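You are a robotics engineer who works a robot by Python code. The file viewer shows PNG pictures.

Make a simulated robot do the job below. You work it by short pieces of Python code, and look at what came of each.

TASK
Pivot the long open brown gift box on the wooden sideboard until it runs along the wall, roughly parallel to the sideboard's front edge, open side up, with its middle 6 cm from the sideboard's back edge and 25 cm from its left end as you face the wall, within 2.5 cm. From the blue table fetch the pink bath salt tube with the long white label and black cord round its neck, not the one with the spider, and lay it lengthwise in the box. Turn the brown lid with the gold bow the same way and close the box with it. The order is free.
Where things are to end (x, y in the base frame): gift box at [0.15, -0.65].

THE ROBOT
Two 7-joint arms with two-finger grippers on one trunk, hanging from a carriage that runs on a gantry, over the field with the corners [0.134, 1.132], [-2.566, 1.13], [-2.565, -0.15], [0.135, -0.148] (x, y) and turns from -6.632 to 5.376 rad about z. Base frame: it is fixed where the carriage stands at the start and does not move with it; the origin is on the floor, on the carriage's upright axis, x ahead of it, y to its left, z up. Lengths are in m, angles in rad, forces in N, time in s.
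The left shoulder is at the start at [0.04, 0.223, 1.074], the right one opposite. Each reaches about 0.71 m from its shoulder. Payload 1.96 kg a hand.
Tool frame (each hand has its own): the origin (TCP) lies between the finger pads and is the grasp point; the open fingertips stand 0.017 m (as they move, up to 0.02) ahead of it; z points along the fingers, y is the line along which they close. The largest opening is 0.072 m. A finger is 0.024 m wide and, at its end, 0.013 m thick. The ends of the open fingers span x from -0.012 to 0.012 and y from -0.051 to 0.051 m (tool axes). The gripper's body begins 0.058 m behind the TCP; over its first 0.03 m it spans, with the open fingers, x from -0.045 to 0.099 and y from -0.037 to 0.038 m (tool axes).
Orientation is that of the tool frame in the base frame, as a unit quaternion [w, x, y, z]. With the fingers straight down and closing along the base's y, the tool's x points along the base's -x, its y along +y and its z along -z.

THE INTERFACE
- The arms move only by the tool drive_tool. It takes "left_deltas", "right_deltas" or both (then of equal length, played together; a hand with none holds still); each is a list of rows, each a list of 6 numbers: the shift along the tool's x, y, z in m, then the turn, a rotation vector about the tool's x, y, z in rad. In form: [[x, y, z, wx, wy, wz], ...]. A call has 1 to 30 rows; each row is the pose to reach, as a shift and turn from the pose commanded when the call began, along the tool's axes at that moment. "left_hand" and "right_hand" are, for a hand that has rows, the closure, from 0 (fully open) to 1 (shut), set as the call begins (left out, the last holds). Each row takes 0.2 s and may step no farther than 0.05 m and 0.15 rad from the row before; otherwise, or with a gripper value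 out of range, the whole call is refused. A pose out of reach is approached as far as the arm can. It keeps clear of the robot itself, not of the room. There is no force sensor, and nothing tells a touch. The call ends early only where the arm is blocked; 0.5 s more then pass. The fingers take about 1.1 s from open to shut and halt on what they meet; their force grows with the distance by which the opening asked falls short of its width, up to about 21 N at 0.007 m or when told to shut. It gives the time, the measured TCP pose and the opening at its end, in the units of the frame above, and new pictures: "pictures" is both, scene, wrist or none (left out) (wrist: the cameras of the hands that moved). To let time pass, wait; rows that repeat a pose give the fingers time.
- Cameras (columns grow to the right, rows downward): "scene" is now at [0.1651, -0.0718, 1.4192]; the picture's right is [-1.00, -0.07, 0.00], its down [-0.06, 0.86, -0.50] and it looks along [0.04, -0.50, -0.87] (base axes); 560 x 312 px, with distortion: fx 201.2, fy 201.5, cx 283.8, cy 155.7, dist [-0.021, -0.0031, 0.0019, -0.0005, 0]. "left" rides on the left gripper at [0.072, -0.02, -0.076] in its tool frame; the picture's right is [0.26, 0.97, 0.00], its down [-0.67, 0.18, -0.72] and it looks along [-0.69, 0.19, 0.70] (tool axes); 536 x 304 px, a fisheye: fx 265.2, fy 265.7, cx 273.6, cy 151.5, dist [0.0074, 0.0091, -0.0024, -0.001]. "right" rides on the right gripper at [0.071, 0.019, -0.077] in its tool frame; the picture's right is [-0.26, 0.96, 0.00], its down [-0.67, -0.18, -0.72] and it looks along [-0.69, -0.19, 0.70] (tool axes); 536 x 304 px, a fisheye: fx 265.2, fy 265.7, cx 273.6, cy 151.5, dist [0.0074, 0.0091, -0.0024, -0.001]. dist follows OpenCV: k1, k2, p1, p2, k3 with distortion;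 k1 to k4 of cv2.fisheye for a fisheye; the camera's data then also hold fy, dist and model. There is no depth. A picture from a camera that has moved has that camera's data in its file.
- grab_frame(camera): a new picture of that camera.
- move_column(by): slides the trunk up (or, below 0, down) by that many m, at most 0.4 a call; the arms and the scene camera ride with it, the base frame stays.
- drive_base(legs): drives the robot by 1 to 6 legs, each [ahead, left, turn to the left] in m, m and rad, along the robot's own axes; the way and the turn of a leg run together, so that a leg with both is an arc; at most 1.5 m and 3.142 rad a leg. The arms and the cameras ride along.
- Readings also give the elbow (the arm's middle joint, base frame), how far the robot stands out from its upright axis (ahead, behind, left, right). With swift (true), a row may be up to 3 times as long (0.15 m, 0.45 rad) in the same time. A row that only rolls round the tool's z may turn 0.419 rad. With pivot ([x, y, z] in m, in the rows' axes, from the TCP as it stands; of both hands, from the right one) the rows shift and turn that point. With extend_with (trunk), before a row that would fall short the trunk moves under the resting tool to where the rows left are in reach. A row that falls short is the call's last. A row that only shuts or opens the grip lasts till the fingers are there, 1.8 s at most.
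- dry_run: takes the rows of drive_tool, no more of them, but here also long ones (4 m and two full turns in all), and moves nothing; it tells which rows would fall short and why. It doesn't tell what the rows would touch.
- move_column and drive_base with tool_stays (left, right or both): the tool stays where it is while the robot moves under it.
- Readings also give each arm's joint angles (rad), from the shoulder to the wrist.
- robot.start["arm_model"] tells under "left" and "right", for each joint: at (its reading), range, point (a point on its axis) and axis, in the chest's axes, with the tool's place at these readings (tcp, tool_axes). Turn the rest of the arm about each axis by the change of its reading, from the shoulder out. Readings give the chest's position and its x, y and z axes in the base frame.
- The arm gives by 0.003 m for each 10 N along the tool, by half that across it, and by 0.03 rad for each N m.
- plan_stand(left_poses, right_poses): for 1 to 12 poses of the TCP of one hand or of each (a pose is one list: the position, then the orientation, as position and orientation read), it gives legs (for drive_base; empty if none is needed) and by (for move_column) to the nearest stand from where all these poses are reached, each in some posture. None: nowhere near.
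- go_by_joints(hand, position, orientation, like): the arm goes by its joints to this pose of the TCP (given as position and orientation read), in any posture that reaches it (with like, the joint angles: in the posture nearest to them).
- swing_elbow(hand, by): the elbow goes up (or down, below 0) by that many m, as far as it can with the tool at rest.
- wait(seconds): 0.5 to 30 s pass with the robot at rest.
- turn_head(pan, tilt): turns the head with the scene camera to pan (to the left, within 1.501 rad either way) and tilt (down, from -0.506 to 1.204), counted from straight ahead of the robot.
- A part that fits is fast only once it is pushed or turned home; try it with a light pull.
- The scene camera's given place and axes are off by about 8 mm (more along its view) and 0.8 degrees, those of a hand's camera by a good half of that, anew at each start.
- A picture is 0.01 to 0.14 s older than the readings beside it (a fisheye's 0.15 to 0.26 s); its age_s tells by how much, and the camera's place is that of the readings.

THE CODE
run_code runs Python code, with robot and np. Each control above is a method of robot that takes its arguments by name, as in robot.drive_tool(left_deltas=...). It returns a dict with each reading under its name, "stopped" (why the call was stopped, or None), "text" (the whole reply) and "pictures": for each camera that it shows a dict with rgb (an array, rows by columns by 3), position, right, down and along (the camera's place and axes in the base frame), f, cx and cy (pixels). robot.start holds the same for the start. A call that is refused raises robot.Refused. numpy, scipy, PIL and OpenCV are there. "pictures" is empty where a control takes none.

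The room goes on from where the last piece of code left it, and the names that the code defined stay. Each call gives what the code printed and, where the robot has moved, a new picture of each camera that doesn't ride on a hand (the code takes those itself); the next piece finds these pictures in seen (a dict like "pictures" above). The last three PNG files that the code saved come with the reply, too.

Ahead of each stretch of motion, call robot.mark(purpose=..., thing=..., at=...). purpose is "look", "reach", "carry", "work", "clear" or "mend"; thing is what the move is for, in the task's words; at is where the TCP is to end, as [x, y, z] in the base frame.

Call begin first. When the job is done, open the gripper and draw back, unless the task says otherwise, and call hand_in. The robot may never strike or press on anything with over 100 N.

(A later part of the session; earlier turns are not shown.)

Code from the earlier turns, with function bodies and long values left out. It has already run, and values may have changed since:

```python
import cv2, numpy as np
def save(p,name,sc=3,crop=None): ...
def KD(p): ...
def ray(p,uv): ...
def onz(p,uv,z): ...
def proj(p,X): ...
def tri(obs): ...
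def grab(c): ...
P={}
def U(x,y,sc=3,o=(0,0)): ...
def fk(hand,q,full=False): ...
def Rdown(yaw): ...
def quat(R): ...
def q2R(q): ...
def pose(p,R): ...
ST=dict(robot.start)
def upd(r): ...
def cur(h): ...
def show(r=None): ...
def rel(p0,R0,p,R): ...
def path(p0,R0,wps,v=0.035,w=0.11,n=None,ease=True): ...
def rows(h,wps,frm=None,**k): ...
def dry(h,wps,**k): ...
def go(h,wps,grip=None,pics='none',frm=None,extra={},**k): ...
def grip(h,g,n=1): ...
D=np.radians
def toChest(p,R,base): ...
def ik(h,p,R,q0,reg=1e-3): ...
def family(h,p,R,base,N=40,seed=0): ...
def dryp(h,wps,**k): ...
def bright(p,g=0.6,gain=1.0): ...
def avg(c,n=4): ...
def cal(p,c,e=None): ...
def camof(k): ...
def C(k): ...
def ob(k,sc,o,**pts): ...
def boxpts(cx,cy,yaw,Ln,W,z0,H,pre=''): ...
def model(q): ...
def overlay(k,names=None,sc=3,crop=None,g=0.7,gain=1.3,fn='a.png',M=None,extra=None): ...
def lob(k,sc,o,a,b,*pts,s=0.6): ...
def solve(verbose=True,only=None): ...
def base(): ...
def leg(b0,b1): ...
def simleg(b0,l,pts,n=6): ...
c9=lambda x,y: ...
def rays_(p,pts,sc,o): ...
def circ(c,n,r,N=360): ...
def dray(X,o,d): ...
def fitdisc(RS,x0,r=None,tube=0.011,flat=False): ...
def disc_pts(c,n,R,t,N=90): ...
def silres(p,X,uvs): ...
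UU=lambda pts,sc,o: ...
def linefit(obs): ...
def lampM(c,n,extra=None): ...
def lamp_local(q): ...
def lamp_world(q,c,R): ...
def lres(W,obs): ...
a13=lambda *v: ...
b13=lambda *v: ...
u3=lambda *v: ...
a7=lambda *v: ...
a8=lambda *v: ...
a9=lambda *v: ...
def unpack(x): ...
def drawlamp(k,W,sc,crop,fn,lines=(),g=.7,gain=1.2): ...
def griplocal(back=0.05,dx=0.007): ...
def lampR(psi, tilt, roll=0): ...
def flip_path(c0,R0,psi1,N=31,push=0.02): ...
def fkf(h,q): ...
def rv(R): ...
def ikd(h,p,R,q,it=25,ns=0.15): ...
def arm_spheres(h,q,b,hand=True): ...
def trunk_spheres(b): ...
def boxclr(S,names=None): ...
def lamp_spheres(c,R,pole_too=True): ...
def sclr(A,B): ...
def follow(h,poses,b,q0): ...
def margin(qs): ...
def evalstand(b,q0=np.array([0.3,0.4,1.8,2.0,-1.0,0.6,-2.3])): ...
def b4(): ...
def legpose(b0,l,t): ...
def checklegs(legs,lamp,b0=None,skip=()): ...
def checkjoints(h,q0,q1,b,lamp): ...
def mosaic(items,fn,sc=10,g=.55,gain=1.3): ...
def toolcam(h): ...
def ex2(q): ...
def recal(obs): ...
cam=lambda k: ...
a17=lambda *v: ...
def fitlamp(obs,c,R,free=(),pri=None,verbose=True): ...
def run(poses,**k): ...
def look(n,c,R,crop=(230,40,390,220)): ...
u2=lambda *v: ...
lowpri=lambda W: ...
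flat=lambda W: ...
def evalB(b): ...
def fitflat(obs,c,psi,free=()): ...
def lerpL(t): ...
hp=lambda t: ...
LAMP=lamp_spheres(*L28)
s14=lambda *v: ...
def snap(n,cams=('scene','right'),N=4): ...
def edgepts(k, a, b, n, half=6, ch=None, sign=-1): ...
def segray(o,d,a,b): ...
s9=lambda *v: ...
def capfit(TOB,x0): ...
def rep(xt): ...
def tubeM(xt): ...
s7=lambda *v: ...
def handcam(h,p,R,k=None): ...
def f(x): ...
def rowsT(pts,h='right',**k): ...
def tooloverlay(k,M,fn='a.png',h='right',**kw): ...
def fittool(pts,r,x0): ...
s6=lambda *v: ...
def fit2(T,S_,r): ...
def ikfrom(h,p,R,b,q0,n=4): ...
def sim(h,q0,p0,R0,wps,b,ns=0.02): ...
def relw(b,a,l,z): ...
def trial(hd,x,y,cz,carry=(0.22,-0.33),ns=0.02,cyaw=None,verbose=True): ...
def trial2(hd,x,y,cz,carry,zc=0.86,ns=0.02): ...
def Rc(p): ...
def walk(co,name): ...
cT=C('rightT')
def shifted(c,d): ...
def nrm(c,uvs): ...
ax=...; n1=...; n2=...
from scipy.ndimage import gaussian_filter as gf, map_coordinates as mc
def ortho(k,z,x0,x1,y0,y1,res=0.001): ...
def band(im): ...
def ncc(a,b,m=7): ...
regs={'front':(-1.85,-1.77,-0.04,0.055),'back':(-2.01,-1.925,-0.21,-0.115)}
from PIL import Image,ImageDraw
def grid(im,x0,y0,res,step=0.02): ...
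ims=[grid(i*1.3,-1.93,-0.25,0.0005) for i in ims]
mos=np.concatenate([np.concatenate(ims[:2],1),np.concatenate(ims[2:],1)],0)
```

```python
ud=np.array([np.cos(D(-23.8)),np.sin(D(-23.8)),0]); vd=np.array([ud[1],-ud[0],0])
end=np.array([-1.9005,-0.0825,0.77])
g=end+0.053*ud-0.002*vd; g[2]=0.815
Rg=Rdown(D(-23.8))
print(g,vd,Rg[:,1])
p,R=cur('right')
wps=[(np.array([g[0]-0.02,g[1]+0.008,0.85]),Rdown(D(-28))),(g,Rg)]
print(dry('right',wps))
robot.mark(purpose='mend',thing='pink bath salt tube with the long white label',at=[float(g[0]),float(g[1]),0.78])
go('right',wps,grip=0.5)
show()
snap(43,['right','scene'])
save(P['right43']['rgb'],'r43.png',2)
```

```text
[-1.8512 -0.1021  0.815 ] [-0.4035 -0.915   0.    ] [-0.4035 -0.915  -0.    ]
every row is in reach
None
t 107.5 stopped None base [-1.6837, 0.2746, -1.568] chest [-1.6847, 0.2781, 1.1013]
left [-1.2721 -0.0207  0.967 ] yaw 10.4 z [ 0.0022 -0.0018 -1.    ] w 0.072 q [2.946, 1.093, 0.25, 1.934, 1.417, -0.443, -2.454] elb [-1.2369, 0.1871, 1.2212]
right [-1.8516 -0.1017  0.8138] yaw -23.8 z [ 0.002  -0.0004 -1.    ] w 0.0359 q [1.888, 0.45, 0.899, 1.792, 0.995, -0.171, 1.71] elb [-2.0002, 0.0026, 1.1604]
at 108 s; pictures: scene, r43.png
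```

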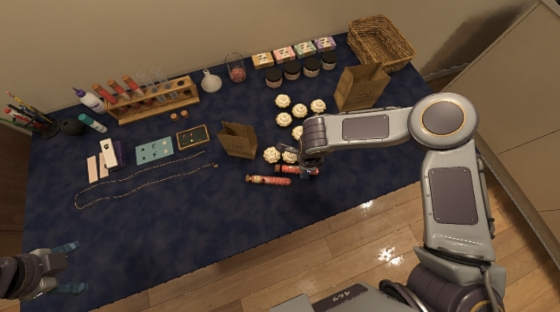

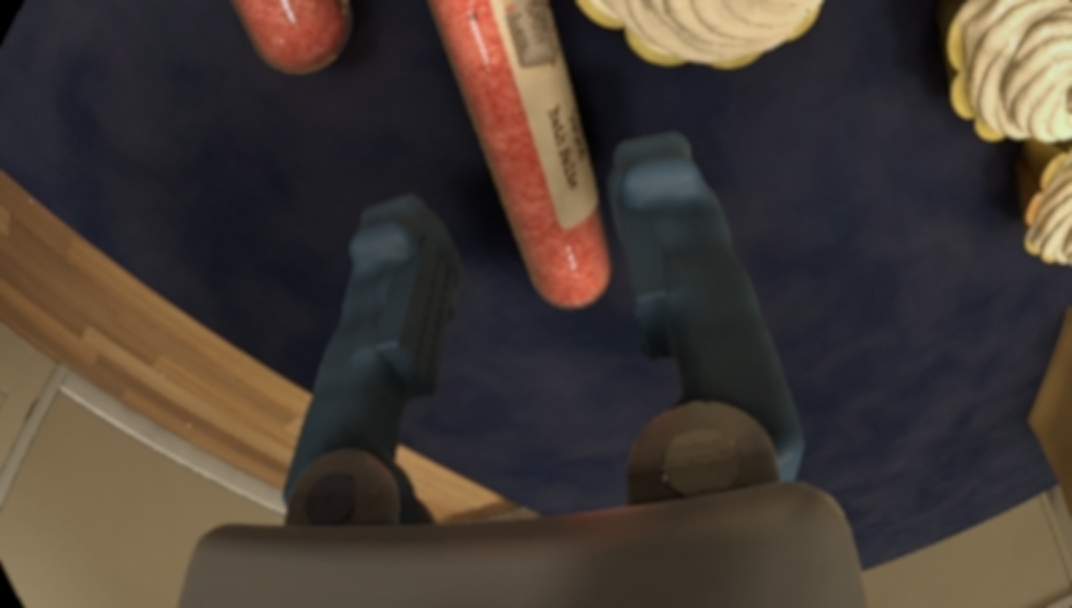

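```python
def sil(img,v,u0,u1):
    row=np.asarray(img,float)[v,:,0]
    row=gf(row,0.5)
    us=np.arange(u0,u1); seg=row[u0:u1]; bg=np.percentile(seg,10); thr=bg+18
    idx=np.where(seg>thr)[0]; a,b=idx[0],idx[-1]
    ua=us[a]-(seg[a]-thr)/(seg[a]-seg[a-1]); ub=us[b]+(seg[b]-thr)/(seg[b]-seg[b+1])
    return ua,ub
img=P['right43']['rgb']
L_=[];R_=[]
for v_ in range(22,125,10):
    uc=246+(v_)*0.29
    a_,b_=sil(img,v_,int(uc-38),int(min(uc+34,304 if v_>70 else 400)) if v_<100 else 309)
    L_.append((a_,v_));R_.append((b_,v_))
print(np.round(L_,1).tolist(),np.round(R_,1).tolist())
n1=nrm(cT,L_); n2=nrm(cT,R_)
if n1[1]<0:n1=-n1
if n2[1]>0:n2=-n2
ax=np.cross(n1,n2); ax/=np.linalg.norm(ax)*np.sign(ax[0]); print(ax)
for r_ in [0.0124,0.0128]:
    print(np.linalg.solve(np.array([n1,n2,[1,0,0]]),[n1@cT['position']+r_,n2@cT['position']+r_,0]))
# mid line on the plane z=0.046
nm_=(n1-n2); 
for x_ in [-0.04,0,0.03]:
    c0=cT['position']; y_=c0[1]-(nm_[0]*(x_-c0[0])+nm_[2]*(0.046-c0[2]))/nm_[1]; print(x_,round(y_,4))
print('end',onz(cT,U(572,272,2),0.046))
for zz in [0.02,0.025,0.03]:
    print(zz,[np.round(onz(cT,U(*a,2),zz)[:2],4).tolist() for a in [(582,8),(600,27),(632,45),(660,66),(730,68),(790,40),(822,8)]])
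# cupcake rim height from two pictures
print(tri([(C('right33'),U(683,30,2)),(C('right34'),U(718,60,2))]))
```

```text
Traceback (most recent call last):
  File "code106", line 12, in <module>
    a_,b_=sil(img,v_,int(uc-38),int(min(uc+34,304 if v_>70 else 400)) if v_<100 else 309)
          ~~~^^^^^^^^^^^^^^^^^^^^^^^^^^^^^^^^^^^^^^^^^^^^^^^^^^^^^^^^^^^^^^^^^^^^^^^^^^^^
  File "code106", line 6, in sil
    ua=us[a]-(seg[a]-thr)/(seg[a]-seg[a-1]); ub=us[b]+(seg[b]-thr)/(seg[b]-seg[b+1])
                                                                           ~~~^^^^^
IndexError: index 72 is out of bounds for axis 0 with size 72
at 108 s; pictures: none, as the robot has not moved
```

```python
def sil(img,v,uc):
    row=gf(np.asarray(img,float)[v,:,0],0.5); thr=48
    a=int(uc)
    while row[a-1]>thr: a-=1
    b=int(uc)
    while row[b+1]>thr: b+=1
    return a-(row[a]-thr)/(row[a]-row[a-1]), b+(row[b]-thr)/(row[b]-row[b+1])
L_=[];R_=[]
for v_ in range(22,125,10):
    a_,b_=sil(img,v_,246+v_*0.29)
    L_.append((a_,v_));R_.append((b_,v_))
print(np.round(L_,1).tolist(),np.round(R_,1).tolist())
n1=nrm(cT,L_); n2=nrm(cT,R_)
if n1[1]<0:n1=-n1
if n2[1]>0:n2=-n2
ax=np.cross(n1,n2); ax/=np.linalg.norm(ax)*np.sign(ax[0]); print(ax)
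for r_ in [0.012,0.0124,0.0128]:
    print(np.linalg.solve(np.array([n1,n2,[1,0,0]]),[n1@cT['position']+r_,n2@cT['position']+r_,0]))
nm_=(n1-n2); 
for x_ in [-0.04,0,0.03]:
    c0=cT['position']; y_=c0[1]-(nm_[0]*(x_-c0[0])+nm_[2]*(0.046-c0[2]))/nm_[1]; print(x_,round(y_,4))
print('end',onz(cT,U(572,272,2),0.046))
for zz in [0.02,0.025,0.03]:
    print(zz,[np.round(np.ravel(onz(cT,U(*a,2),zz))[:2],4).tolist() for a in [(582,8),(600,27),(632,45),(660,66),(730,68),(790,40),(822,8)]])
print(tri([(C('right33'),U(683,30,2)),(C('right34'),U(718,60,2))]))
```

```text
[[220.8, 22.0], [224.5, 32.0], [228.3, 42.0], [232.1, 52.0], [235.7, 62.0], [239.3, 72.0], [243.1, 82.0], [247.0, 92.0], [250.6, 102.0], [254.5, 112.0], [258.3, 122.0]] [[280.0, 22.0], [283.0, 32.0], [285.5, 42.0], [287.8, 52.0], [289.8, 62.0], [292.6, 72.0], [295.2, 82.0], [297.8, 92.0], [299.3, 102.0], [301.4, 112.0], [304.1, 122.0]]
[ 0.9993  0.028  -0.0266]
[0.     0.0028 0.0398]
[0.     0.0022 0.0435]
[0.     0.0016 0.0471]
-0.04 0.0008
0 0.0017
0.03 0.0025
end [[-0.039   0.0009  0.046 ]]
0.02 [[0.043, 0.0221], [0.0389, 0.0243], [0.0343, 0.029], [0.0292, 0.0333], [0.0263, 0.0463], [0.0302, 0.0587], [0.0358, 0.0656]]
0.025 [[0.0418, 0.022], [0.0374, 0.0243], [0.0325, 0.0294], [0.0272, 0.0339], [0.0242, 0.0476], [0.0283, 0.0606], [0.0342, 0.0679]]
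0.03 [[0.0405, 0.022], [0.0359, 0.0244], [0.0308, 0.0297], [0.0252, 0.0344], [0.022, 0.0489], [0.0263, 0.0625], [0.0326, 0.0702]]
(array([-1.8091, -0.146 ,  0.7778]), [np.float64(0.7801911253878281), np.float64(1.0582349092915193)])
at 108 s; pictures: none, as the robot has not moved
```

```python
p,R=cur('right')
robot.mark(purpose='mend',thing='pink bath salt tube with the long white label',at=[float(v) for v in p+R@np.array([0.007,0.0015,0.035])])
s=[(0.5,0.15),(0.95,0.45),(1,0.75),(1,0.94),(1,1)]
r=robot.drive_tool(right_deltas=[[0.007*a,0.0015*a,0.035*b_,0,0,0.02*a] for a,b_ in s]); upd(r); show()
snap(44,['right'],N=2)
grip('right',0.74); show()
snap(45,['right'],N=2)
save(P['right44']['rgb'],'a.png',2);save(P['right45']['rgb'],'b.png',2)
```

```text
t 108.9 stopped None base [-1.6837, 0.2746, -1.568] chest [-1.6847, 0.2781, 1.1013]
left [-1.2722 -0.0207  0.967 ] yaw 10.4 z [ 0.0022 -0.0018 -1.    ] w 0.072 q [2.946, 1.093, 0.25, 1.934, 1.417, -0.443, -2.454] elb [-1.2319, 0.1897, 1.22]
right [-1.8439 -0.1061  0.7801] yaw -25.1 z [ 0.0024  0.0015 -1.    ] w 0.0356 q [1.791, 0.398, 0.873, 1.7, 0.937, -0.129, 1.707] elb [-1.9875, -0.0064, 1.1388]
t 110.2 stopped None base [-1.6837, 0.2746, -1.568] chest [-1.6847, 0.2781, 1.1013]
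left [-1.2721 -0.0207  0.967 ] yaw 10.4 z [ 0.0002 -0.002  -1.    ] w 0.072 q [2.946, 1.093, 0.25, 1.934, 1.417, -0.443, -2.454] elb [-1.2319, 0.1897, 1.22]
right [-1.8439 -0.106   0.7796] yaw -25.1 z [ 0.002  -0.0004 -1.    ] w 0.0214 q [1.789, 0.398, 0.871, 1.7, 0.937, -0.127, 1.709] elb [-1.9866, -0.0099, 1.1361]
at 110 s; pictures: scene, a.png, b.png
```

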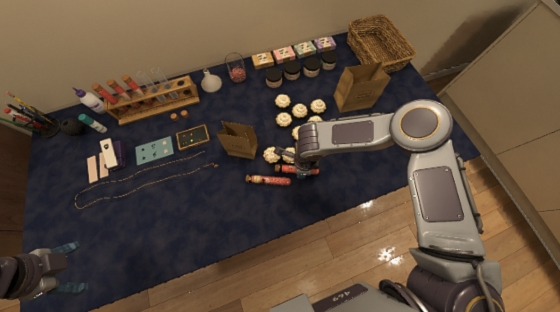

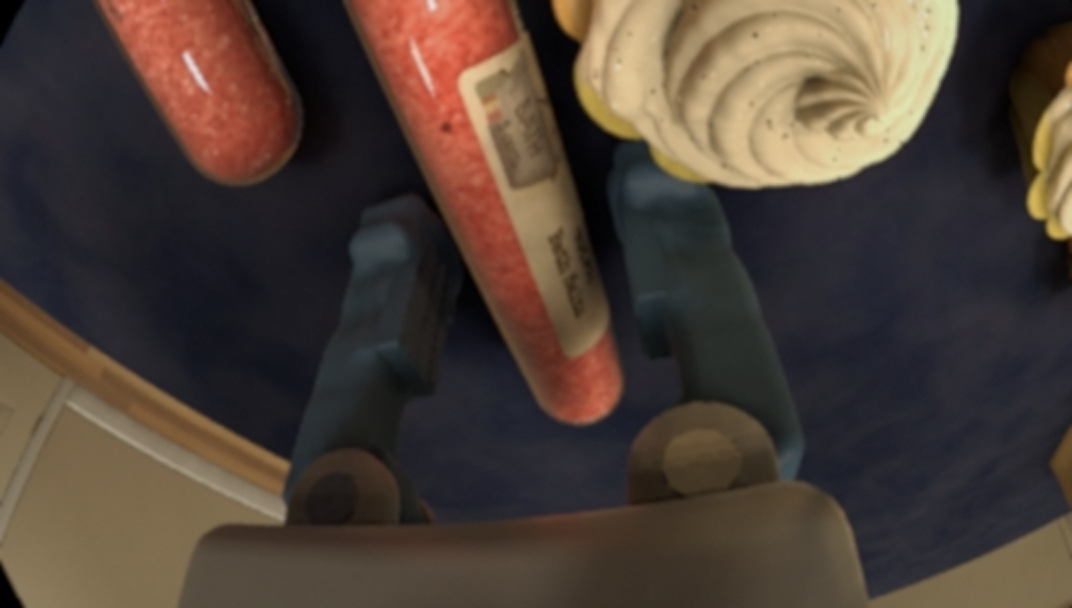

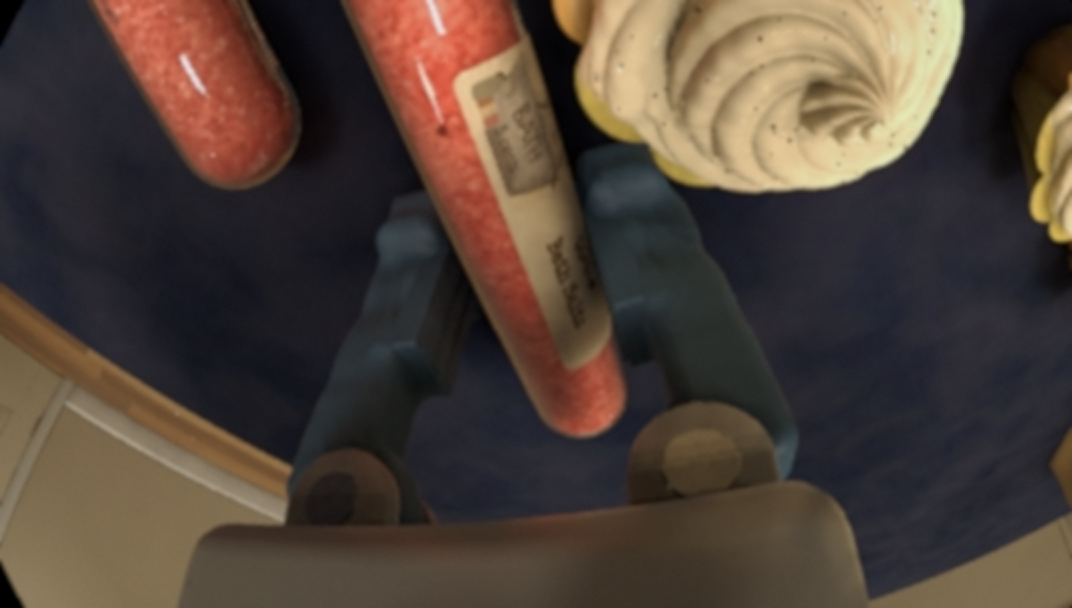

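```python
p,R=cur('right')
robot.mark(purpose='carry',thing='pink bath salt tube with the long white label',at=[float(v) for v in p+[0,0,0.022]])
r=rowsT([(0,0,0),(0,0,-0.001),(-0.0005,-0.0005,-0.006),(-0.001,-0.0015,-0.015),(-0.001,-0.002,-0.022)],right_hand=0.82); show()
snap(46,['right','scene'],N=2)
save(P['right46']['rgb'],'a.png',2)
save(P['scene46']['rgb'],'b.png',10,(235,130,345,200))
```

```text
t 111.9 stopped None base [-1.6837, 0.2746, -1.568] chest [-1.6847, 0.2781, 1.1013]
left [-1.2721 -0.0206  0.967 ] yaw 10.4 z [ 0.0002 -0.002  -1.    ] w 0.072 q [2.946, 1.093, 0.25, 1.934, 1.417, -0.443, -2.454] elb [-1.2319, 0.1897, 1.22]
right [-1.8456 -0.1016  0.801 ] yaw -25.1 z [ 0.0024  0.0015 -1.    ] w 0.0204 q [1.85, 0.419, 0.89, 1.752, 0.97, -0.157, 1.73] elb [-1.9943, -0.0034, 1.1526]
at 112 s; pictures: scene, a.png, b.png
```

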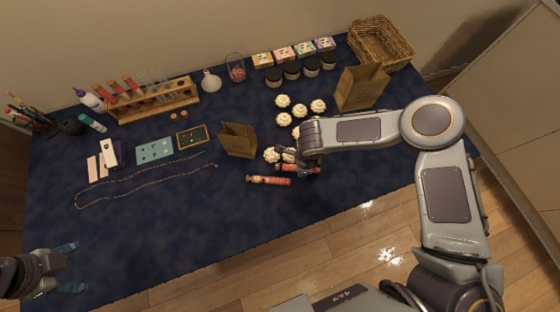

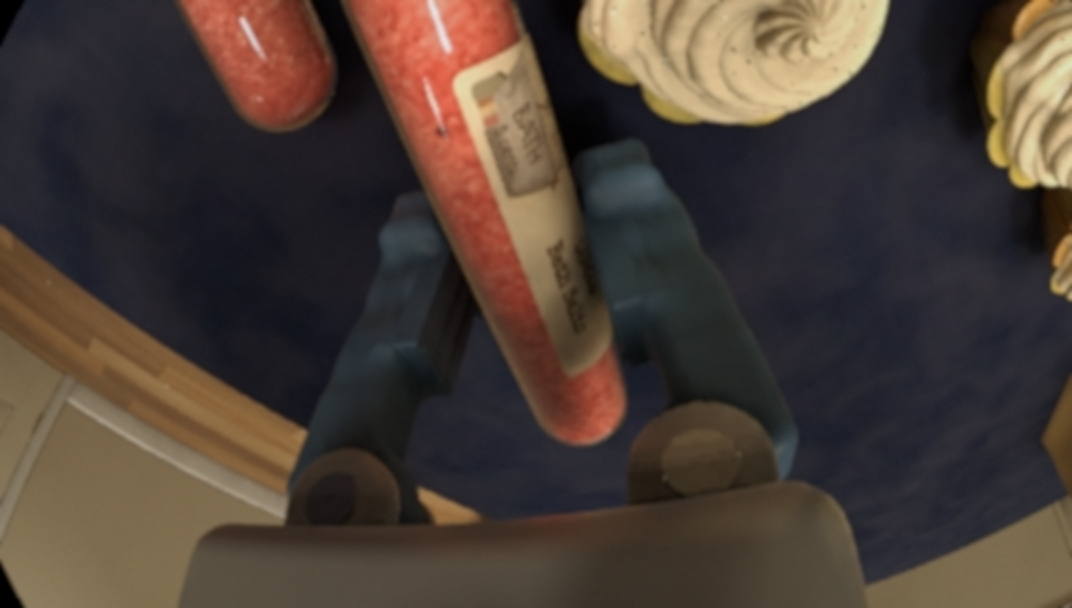

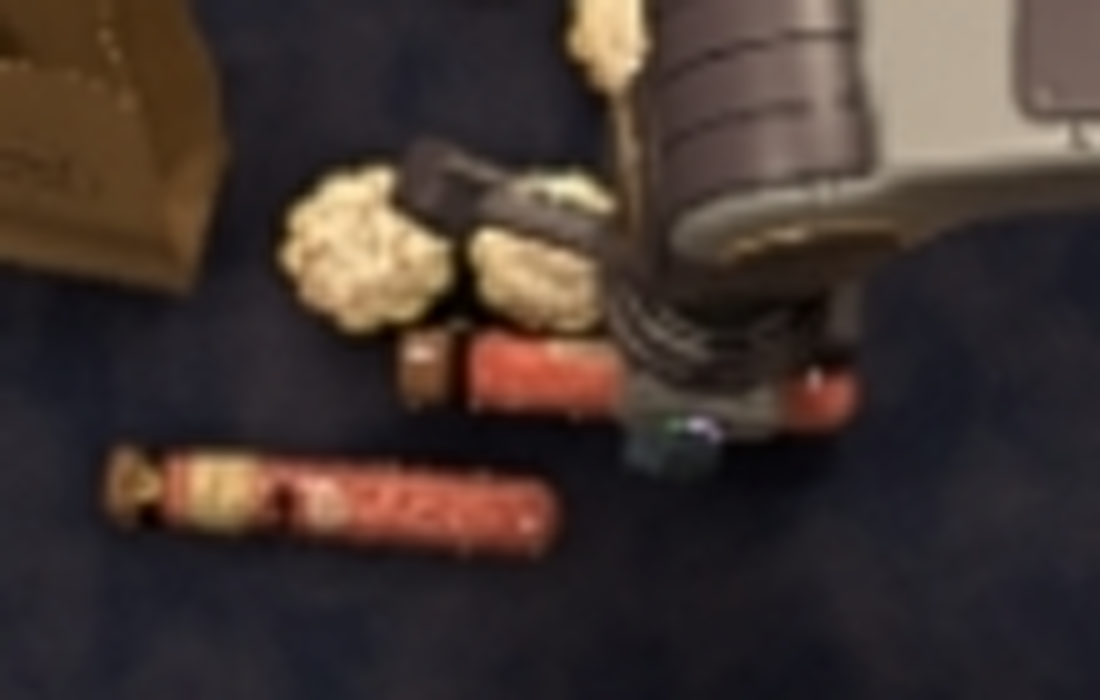

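```python
b0=b4(); p,R=cur('right')
pcar=relw(b0,0.35,-0.29,0.865); Rcar=Rdown(D(-65))
wps=[(p+[-0.005,0.004,0.04],R),(p+[-0.03,0.012,0.06],R),(pcar,Rcar)]
robot.mark(purpose='carry',thing='pink bath salt tube with the long white label',at=[float(v) for v in pcar])
go('right',wps,v=0.028,w=0.09)
show()
snap(47,['right','scene'],N=3)
save(P['right47']['rgb'],'a.png',2)
save(P['scene47']['rgb'],'b.png',6,(235,90,420,200))
```

```text
t 114.8 stopped None base [-1.6837, 0.2746, -1.568] chest [-1.6846, 0.2795, 1.0989]
left [-1.2721 -0.0206  0.967 ] yaw 10.4 z [ 0.0002 -0.002  -1.    ] w 0.072 q [2.95, 1.089, 0.251, 1.932, 1.422, -0.449, -2.456] elb [-1.2342, 0.1892, 1.2176]
right [-1.974  -0.074   0.8667] yaw -64.7 z [ 0.0028  0.0006 -1.    ] w 0.0204 q [2.114, 0.913, 0.855, 1.965, 1.199, -0.197, 2.103] elb [-2.0997, 0.0774, 1.1747]
at 115 s; pictures: scene, a.png, b.png
```

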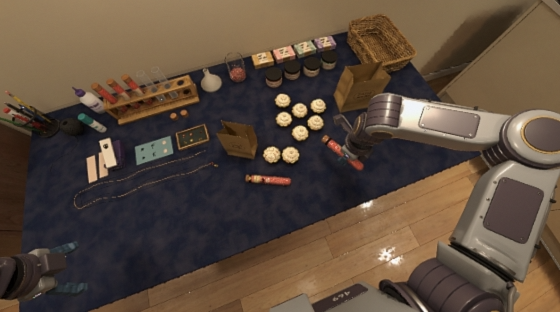

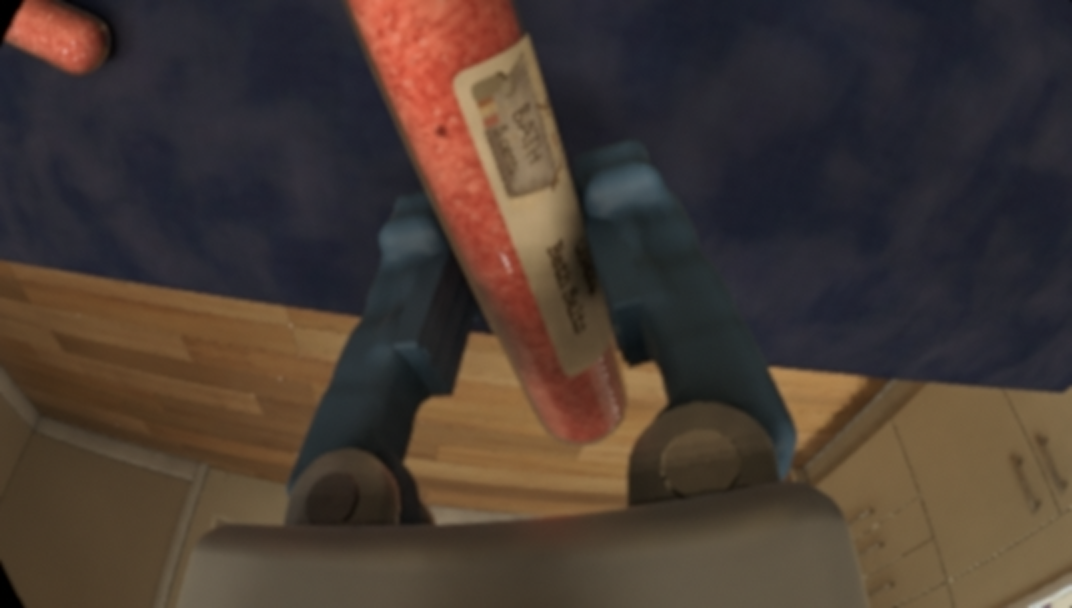

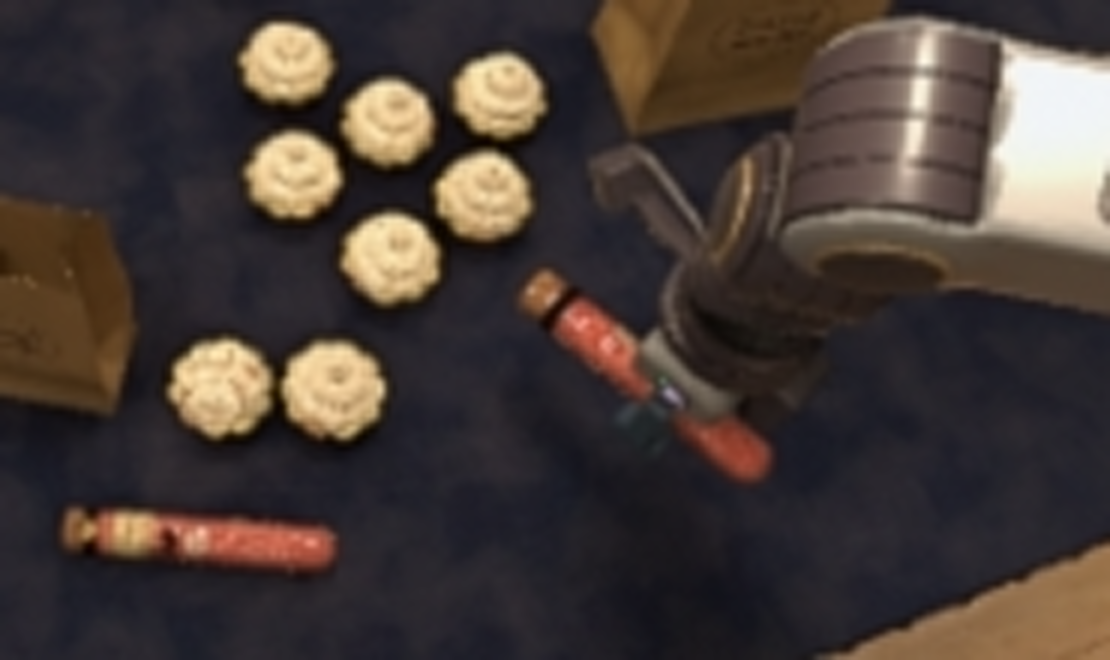

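```python
p,R=cur('right')
robot.mark(purpose='carry',thing='pink bath salt tube with the long white label',at=[0.13,-0.56,1.0])
upd(robot.move_column(by=0.135)); show()
bb=base(); print(bb)
for mid in [(-0.25,0.27,-90),(-0.25,0.27,-75),(-0.22,0.2,-65),(-0.2,0.27,-60)]:
    b1=np.array([mid[0],mid[1],D(mid[2])]); b2=np.array([-0.08,-0.125,D(-25)])
    legs=[leg(np.array(bb[:3]),b1),leg(b1,b2)]
    print(mid,np.round(legs,3).tolist())
    print(checklegs(legs,LAMP))
```

```text
t 117.1 stopped None base [-1.6837, 0.2746, -1.568] chest [-1.6836, 0.2784, 1.2335]
left [-1.2713 -0.0209  1.1024] yaw 10.4 z [ 0.0002 -0.002  -1.    ] w 0.072 q [2.951, 1.089, 0.241, 1.936, 1.414, -0.447, -2.452] elb [-1.2355, 0.1897, 1.3553]
right [-1.9727 -0.0744  0.9996] yaw -64.7 z [ 0.0011  0.0017 -1.    ] w 0.0204 q [2.105, 0.915, 0.86, 1.963, 1.199, -0.19, 2.103] elb [-2.1002, 0.0783, 1.3082]
[-1.6836  0.2784 -1.5693]
(-0.25, 0.27, -90) [[0.009, 1.434, -0.001], [0.448, -0.073, 1.134]]
end [-0.08   -0.125  -0.4363  1.2335] {('left', 'wall2'): 0.07, ('right', 'wall'): 0.073, ('right', 'lamp'): 0.087, ('right', 'mid'): 0.11, ('right', 'sideboard'): 0.137}
0.07041027415700003
(-0.25, 0.27, -75) [[0.197, 1.424, 0.26], [0.425, -0.128, 0.873]]
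end [-0.08   -0.125  -0.4363  1.2335] {('left', 'wall2'): 0.07, ('right', 'wall'): 0.073, ('right', 'lamp'): 0.088, ('right', 'mid'): 0.11, ('right', 'sideboard'): 0.137}
0.07041027415699998
(-0.22, 0.2, -65) [[0.398, 1.423, 0.435], [0.336, -0.134, 0.698]]
end [-0.08   -0.125  -0.4363  1.2335] {('right', 'lamp'): -0.016, ('left', 'wall2'): 0.07, ('right', 'wall'): 0.073, ('right', 'mid'): 0.11, ('right', 'sideboard'): 0.137}
-0.016457107648962792
(-0.2, 0.27, -60) [[0.398, 1.447, 0.522], [0.361, -0.213, 0.611]]
end [-0.08   -0.125  -0.4363  1.2335] {('right', 'lamp'): 0.014, ('left', 'wall2'): 0.07, ('right', 'wall'): 0.073, ('right', 'mid'): 0.11, ('right', 'sideboard'): 0.137}
0.0142661294675578
at 117 s; pictures: scene
```

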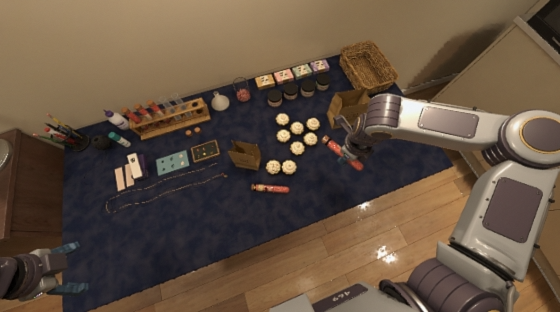

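```python
best=None
for mid in [(-0.19,0.29,-90),(-0.19,0.33,-90),(-0.21,0.30,-85),(-0.19,0.33,-80)]:
    b1=np.array([mid[0],mid[1],D(mid[2])]); b2=np.array([-0.08,-0.12,D(-25)])
    legs=[leg(np.array(bb[:3]),b1),leg(b1,b2)]
    print(mid,np.round(legs,3).tolist())
    print(checklegs(legs,LAMP))
```

```text
(-0.19, 0.29, -90) [[-0.01, 1.494, -0.001], [0.427, -0.135, 1.134]]
end [-0.08   -0.12   -0.4363  1.2335] {('left', 'wall2'): 0.07, ('right', 'wall'): 0.078, ('right', 'mid'): 0.11, ('right', 'lamp'): 0.118, ('right', 'sideboard'): 0.137}
0.07041027415700003
(-0.19, 0.33, -90) [[-0.05, 1.494, -0.001], [0.463, -0.157, 1.134]]
end [-0.08   -0.12   -0.4363  1.2335] {('left', 'wall2'): 0.07, ('right', 'wall'): 0.078, ('right', 'mid'): 0.11, ('right', 'lamp'): 0.124, ('right', 'sideboard'): 0.137}
0.07041027415699998
(-0.21, 0.3, -85) [[0.044, 1.474, 0.086], [0.438, -0.141, 1.047]]
end [-0.08   -0.12   -0.4363  1.2335] {('left', 'wall2'): 0.07, ('right', 'wall'): 0.078, ('right', 'mid'): 0.11, ('right', 'lamp'): 0.12, ('right', 'sideboard'): 0.137}
0.07041027415699987
(-0.19, 0.33, -80) [[0.08, 1.494, 0.173], [0.441, -0.194, 0.96]]
end [-0.08   -0.12   -0.4363  1.2335] {('left', 'wall2'): 0.07, ('right', 'wall'): 0.078, ('right', 'mid'): 0.11, ('right', 'sideboard'): 0.137, ('right', 'lamp'): 0.14}
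0.07041027415700009
at 117 s; pictures: none, as the robot has not moved
```

```python
robot.mark(purpose='carry',thing='pink bath salt tube with the long white label',at=[0.115,-0.53,1.0])
r=robot.drive_base(legs=[[float(v) for v in l] for l in legs]); upd(r); show()
snap(48,['right','scene'],N=6)
save(P['right48']['rgb'],'a.png',2)
save(P['scene48']['rgb'],'b.png',2)
```

```text
t 127.1 stopped None base [-0.0698, -0.1066, -0.438] chest [-0.0727, -0.1098, 1.2343]
left [0.3732 0.1398 1.1027] yaw 75.8 z [ 0.0016  0.0012 -1.    ] w 0.072 q [2.95, 1.086, 0.243, 1.934, 1.412, -0.449, -2.452] elb [0.1967, 0.2628, 1.3541]
right [ 0.1263 -0.5199  0.9994] yaw 0.3 z [ 0.  0. -1.] w 0.0204 q [2.105, 0.915, 0.86, 1.963, 1.199, -0.19, 2.101] elb [-0.0665, -0.5742, 1.3075]
at 127 s; pictures: scene, a.png, b.png
```

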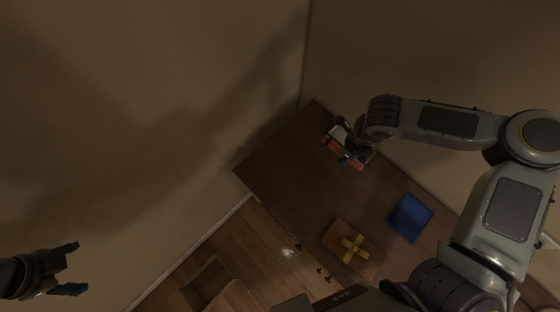

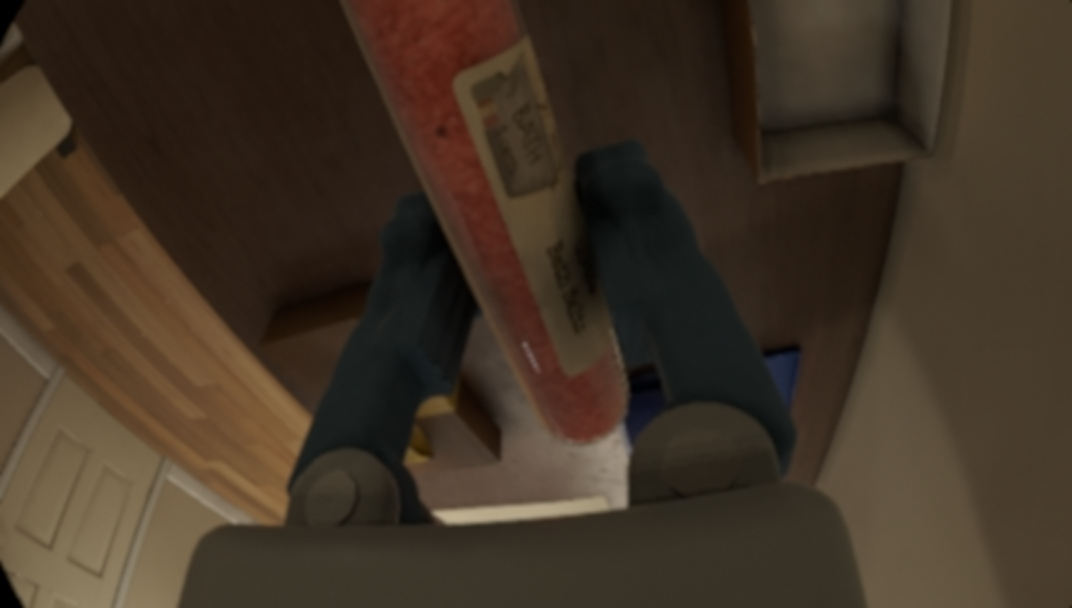

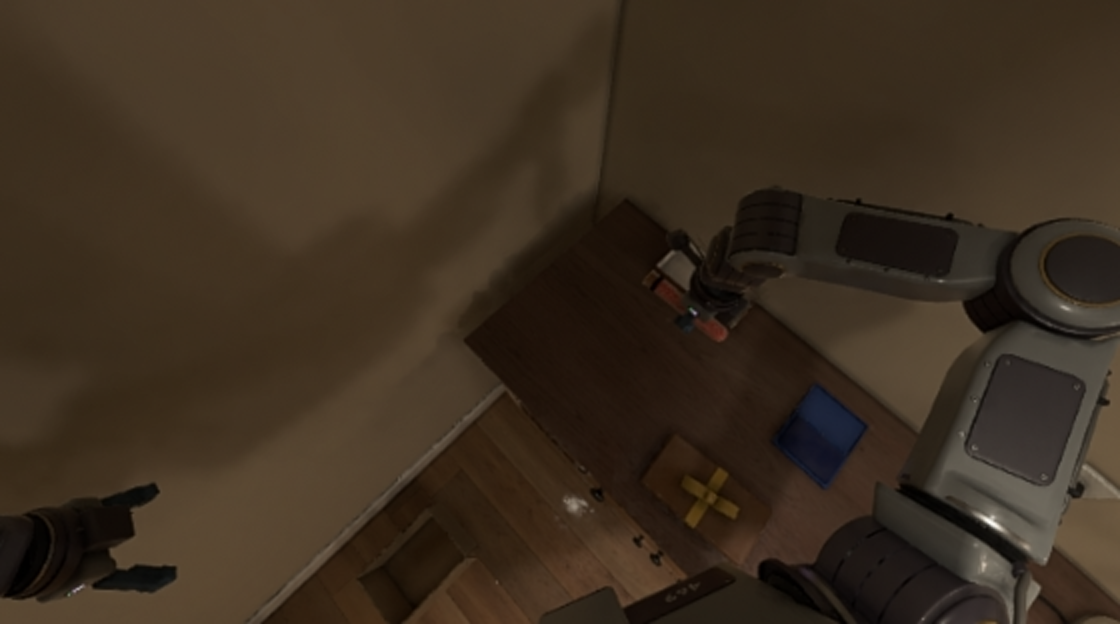

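```python
save(bright(P['right48']['rgb']),'a.png',8,(350,0,500,110))
c=C('right48')
for a in [(762,182),(935,153),(748,5),(950,5)]: print(a,np.ravel(onz(c,U(*a,2),0.888)).round(4))
for a in [(905,170),(880,290),(850,400),(817,482)]: print('back edge',np.ravel(onz(c,U(*a,2),0.847)).round(4))
# tube ends in tool frame from scene47
c=C('scene47'); p7,R7=P['right47']['tcp']
for a in [(527,278),(768,476)]:
    X_=np.ravel(onz(c,U(*a,6,(235,90)),p7[2]-0.008)); print((X_-p7)@R7)
print(onz(cT,U(579,402,2),0.006))
save(bright(P['scene48']['rgb']),'b.png',8,(290,90,440,190))
```

```text
(762, 182) [ 0.0595 -0.6005  0.888 ]
(935, 153) [ 0.0611 -0.6898  0.888 ]
(748, 5) [ 0.1376 -0.599   0.888 ]
(950, 5) [ 0.1321 -0.6878  0.888 ]
back edge [ 0.0231 -0.7026  0.847 ]
back edge [-0.0737 -0.7027  0.847 ]
back edge [-0.2115 -0.7051  0.847 ]
back edge [-0.3845 -0.7021  0.847 ]
[ 0.098  -0.0005  0.0081]
[-0.0603  0.0004  0.008 ]
[[-0.0489 -0.0007  0.006 ]]
at 127 s; pictures: a.png, b.png
```

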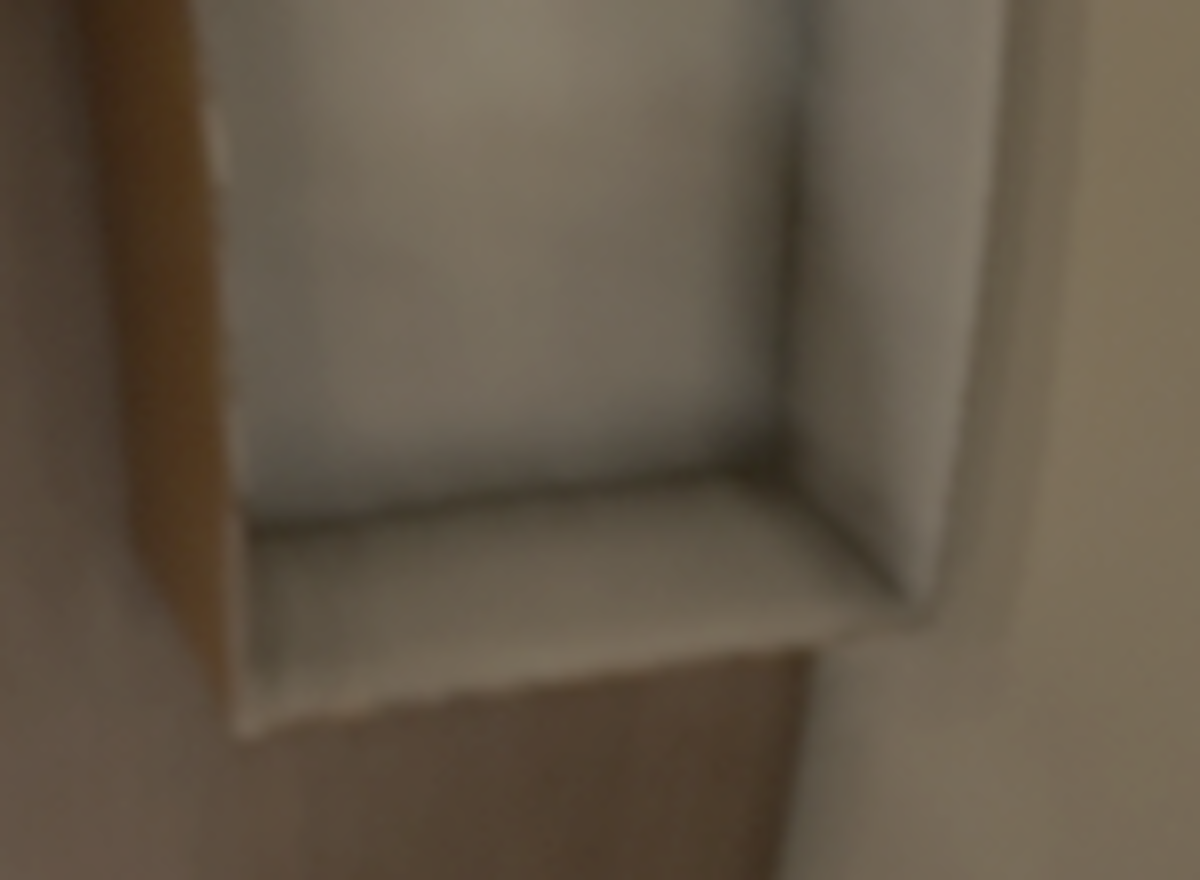

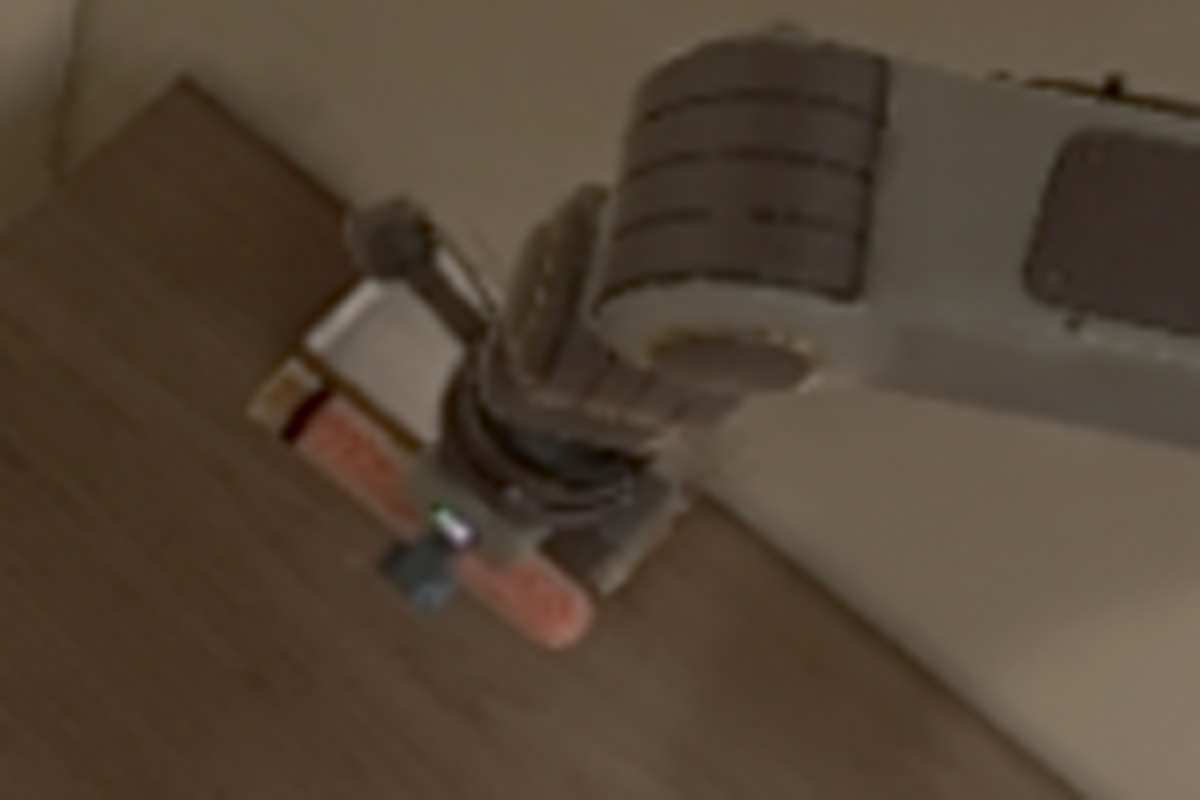

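```python
p,R=cur('right'); qn=np.array(ST['right_joint angles']); b_=b4()
wps=[(np.array([0.131,-0.615,0.965]),Rdown(D(1))),(np.array([0.1315,-0.642,0.928]),Rdown(D(1)))]
for (qs,e),w in zip(sim('right',qn,p,R,wps+[(np.array([0.1315,-0.643,0.874]),Rdown(D(1)))],b_),range(3)):
    S_=np.array(arm_spheres('right',qs[-1],b_)); print(qs[-1].round(2),e,S_[[5,8,11,17],:3].round(3).tolist())
print(dry('right',wps))
robot.mark(purpose='carry',thing='pink bath salt tube with the long white label',at=[0.1315,-0.643,0.874])
go('right',wps,v=0.03); show()
snap(49,['right','scene'],N=6)
save(bright(P['right49']['rgb']),'a.png',2)
save(bright(P['scene49']['rgb']),'b.png',6,(290,60,480,200))
```

```text
[ 2.    0.92  0.75  1.55  1.1  -0.26  1.71] 7.568433681348584e-14 [[-0.059, -0.576, 1.288], [0.016, -0.584, 1.255], [0.128, -0.597, 1.205], [0.131, -0.615, 1.138]]
[ 1.86  0.87  0.72  1.37  0.98 -0.3   1.63] 1.683424328643641e-13 [[-0.044, -0.575, 1.267], [0.025, -0.593, 1.227], [0.13, -0.621, 1.167], [0.131, -0.642, 1.101]]
[ 1.68  0.82  0.72  1.25  0.85 -0.29  1.64] 3.2057772241896943e-13 [[-0.028, -0.571, 1.235], [0.035, -0.592, 1.186], [0.13, -0.623, 1.113], [0.131, -0.643, 1.047]]
every row is in reach
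None
t 128.8 stopped None base [-0.0696, -0.1069, -0.436] chest [-0.0723, -0.1102, 1.2343]
left [0.3735 0.1396 1.1028] yaw 75.8 z [ 0.0044  0.0009 -1.    ] w 0.072 q [2.95, 1.086, 0.243, 1.936, 1.412, -0.449, -2.452] elb [0.1999, 0.2623, 1.3546]
right [ 0.1321 -0.6417  0.9285] yaw 1.1 z [ 0.004 -0.002 -1.   ] w 0.0204 q [1.873, 0.869, 0.703, 1.375, 0.972, -0.304, 1.637] elb [-0.0433, -0.5772, 1.2696]
at 129 s; pictures: scene, a.png, b.png
```

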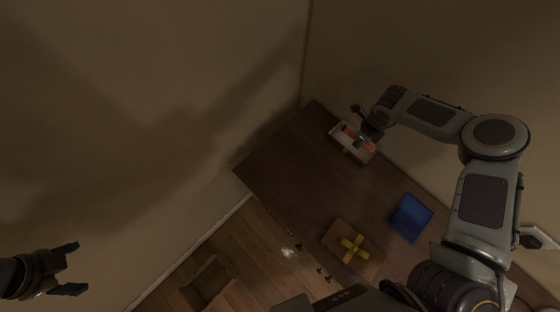

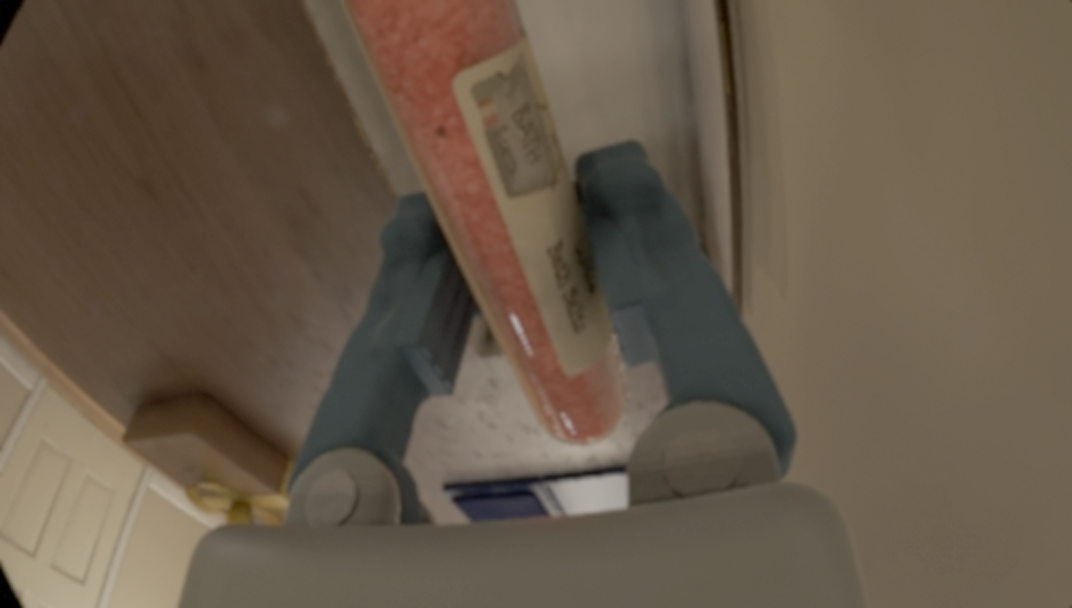

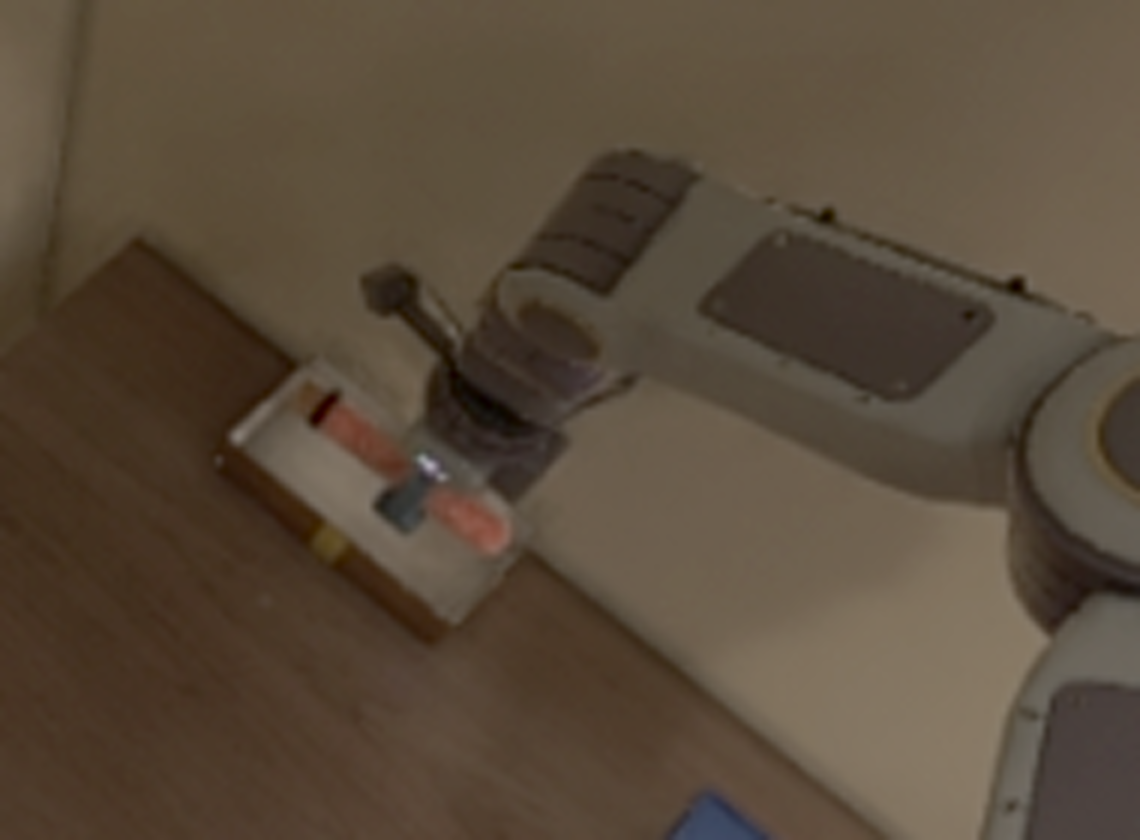

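```python
c=C('scene49'); p,R=cur('right')
for nm2,a,z in [('box FL',(228,440),0.888),('box BL',(318,358),0.888),('box FR',(448,628),0.888),('box BR',(533,535),0.888),('cork',(302,392),p[2]-0.009),('round',(507,550),p[2]-0.004),('sb corner',(138,238),0.847)]:
    print(nm2,np.ravel(onz(c,U(*a,6,(290,60)),z)).round(4))
c=C('right49')
for a in [(303,5),(350,105),(395,195),(480,357),(724,5),(735,130),(742,300)]: print(a,np.ravel(onz(c,U(*a,2),0.888)).round(4))
img=P['right47']['rgb']
n1=nrm(cT,[U(*a,2) for a in [(346,5),(415,160),(478,305)]]); n2=nrm(cT,[U(*a,2) for a in [(518,5),(545,90),(570,170)]])
ax=np.cross(n1,n2); ax/=np.linalg.norm(ax)*np.sign(ax[0]); print(ax)
```

```text
box FL [ 0.2407 -0.5989  0.888 ]
box BL [ 0.2383 -0.6878  0.888 ]
box FR [ 0.0649 -0.5966  0.888 ]
box BR [ 0.0638 -0.6843  0.888 ]
cork [ 0.224  -0.6398  0.9195]
round [ 0.0715 -0.6403  0.9245]
sb corner [ 0.4019 -0.7016  0.847 ]
(303, 5) [ 0.1927 -0.6046  0.888 ]
(350, 105) [ 0.1655 -0.6048  0.888 ]
(395, 195) [ 0.1378 -0.605   0.888 ]
(480, 357) [ 0.0688 -0.605   0.888 ]
(724, 5) [ 0.1678 -0.6936  0.888 ]
(735, 130) [ 0.1359 -0.6937  0.888 ]
(742, 300) [ 0.0751 -0.6947  0.888 ]
[ 0.9912 -0.0211  0.131 ]
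at 129 s; pictures: none, as the robot has not moved
```

```python
for k in ['right48','right49']:
    t_=P[k]['tcp']; print(k,t_[0],(np.array(P[k]['position'])-t_[0])@t_[1], (t_[1].T@Rc(P[k])).round(4).tolist())
def norm8(im):
    g=im.mean(-1); m=g>1; g=np.log(g+2); h=gf(g,1.0)-gf(g,10)
    return np.clip(128+h*900,0,255)*m
ims=[grid(np.dstack([norm8(ortho(k,0.847,-0.02,0.26,-0.72,-0.40,0.0005))]*3),-0.02,-0.72,0.0005) for k in ('right48','right49')]
Image.fromarray(np.concatenate(ims,1)).save('a.png')
ims=[grid(ortho(k,0.888,0.02,0.26,-0.72,-0.56,0.0004)*2,0.02,-0.72,0.0004) for k in ('right48','right49','scene49','right7')]
Image.fromarray(np.concatenate([np.concatenate(ims[:2],1),np.concatenate(ims[2:],1)],0)).save('b.png')
```

```text
right48 [ 0.1263 -0.5199  0.9994] [ 0.0722  0.0192 -0.0785] [[-0.2593, -0.6746, -0.6912], [0.9658, -0.1798, -0.1868], [0.0018, -0.7159, 0.6981]]
right49 [ 0.1321 -0.6417  0.9285] [ 0.0734  0.0198 -0.0784] [[-0.2615, -0.6753, -0.6895], [0.9652, -0.1811, -0.1887], [0.0025, -0.7149, 0.6993]]
at 129 s; pictures: a.png, b.png
```

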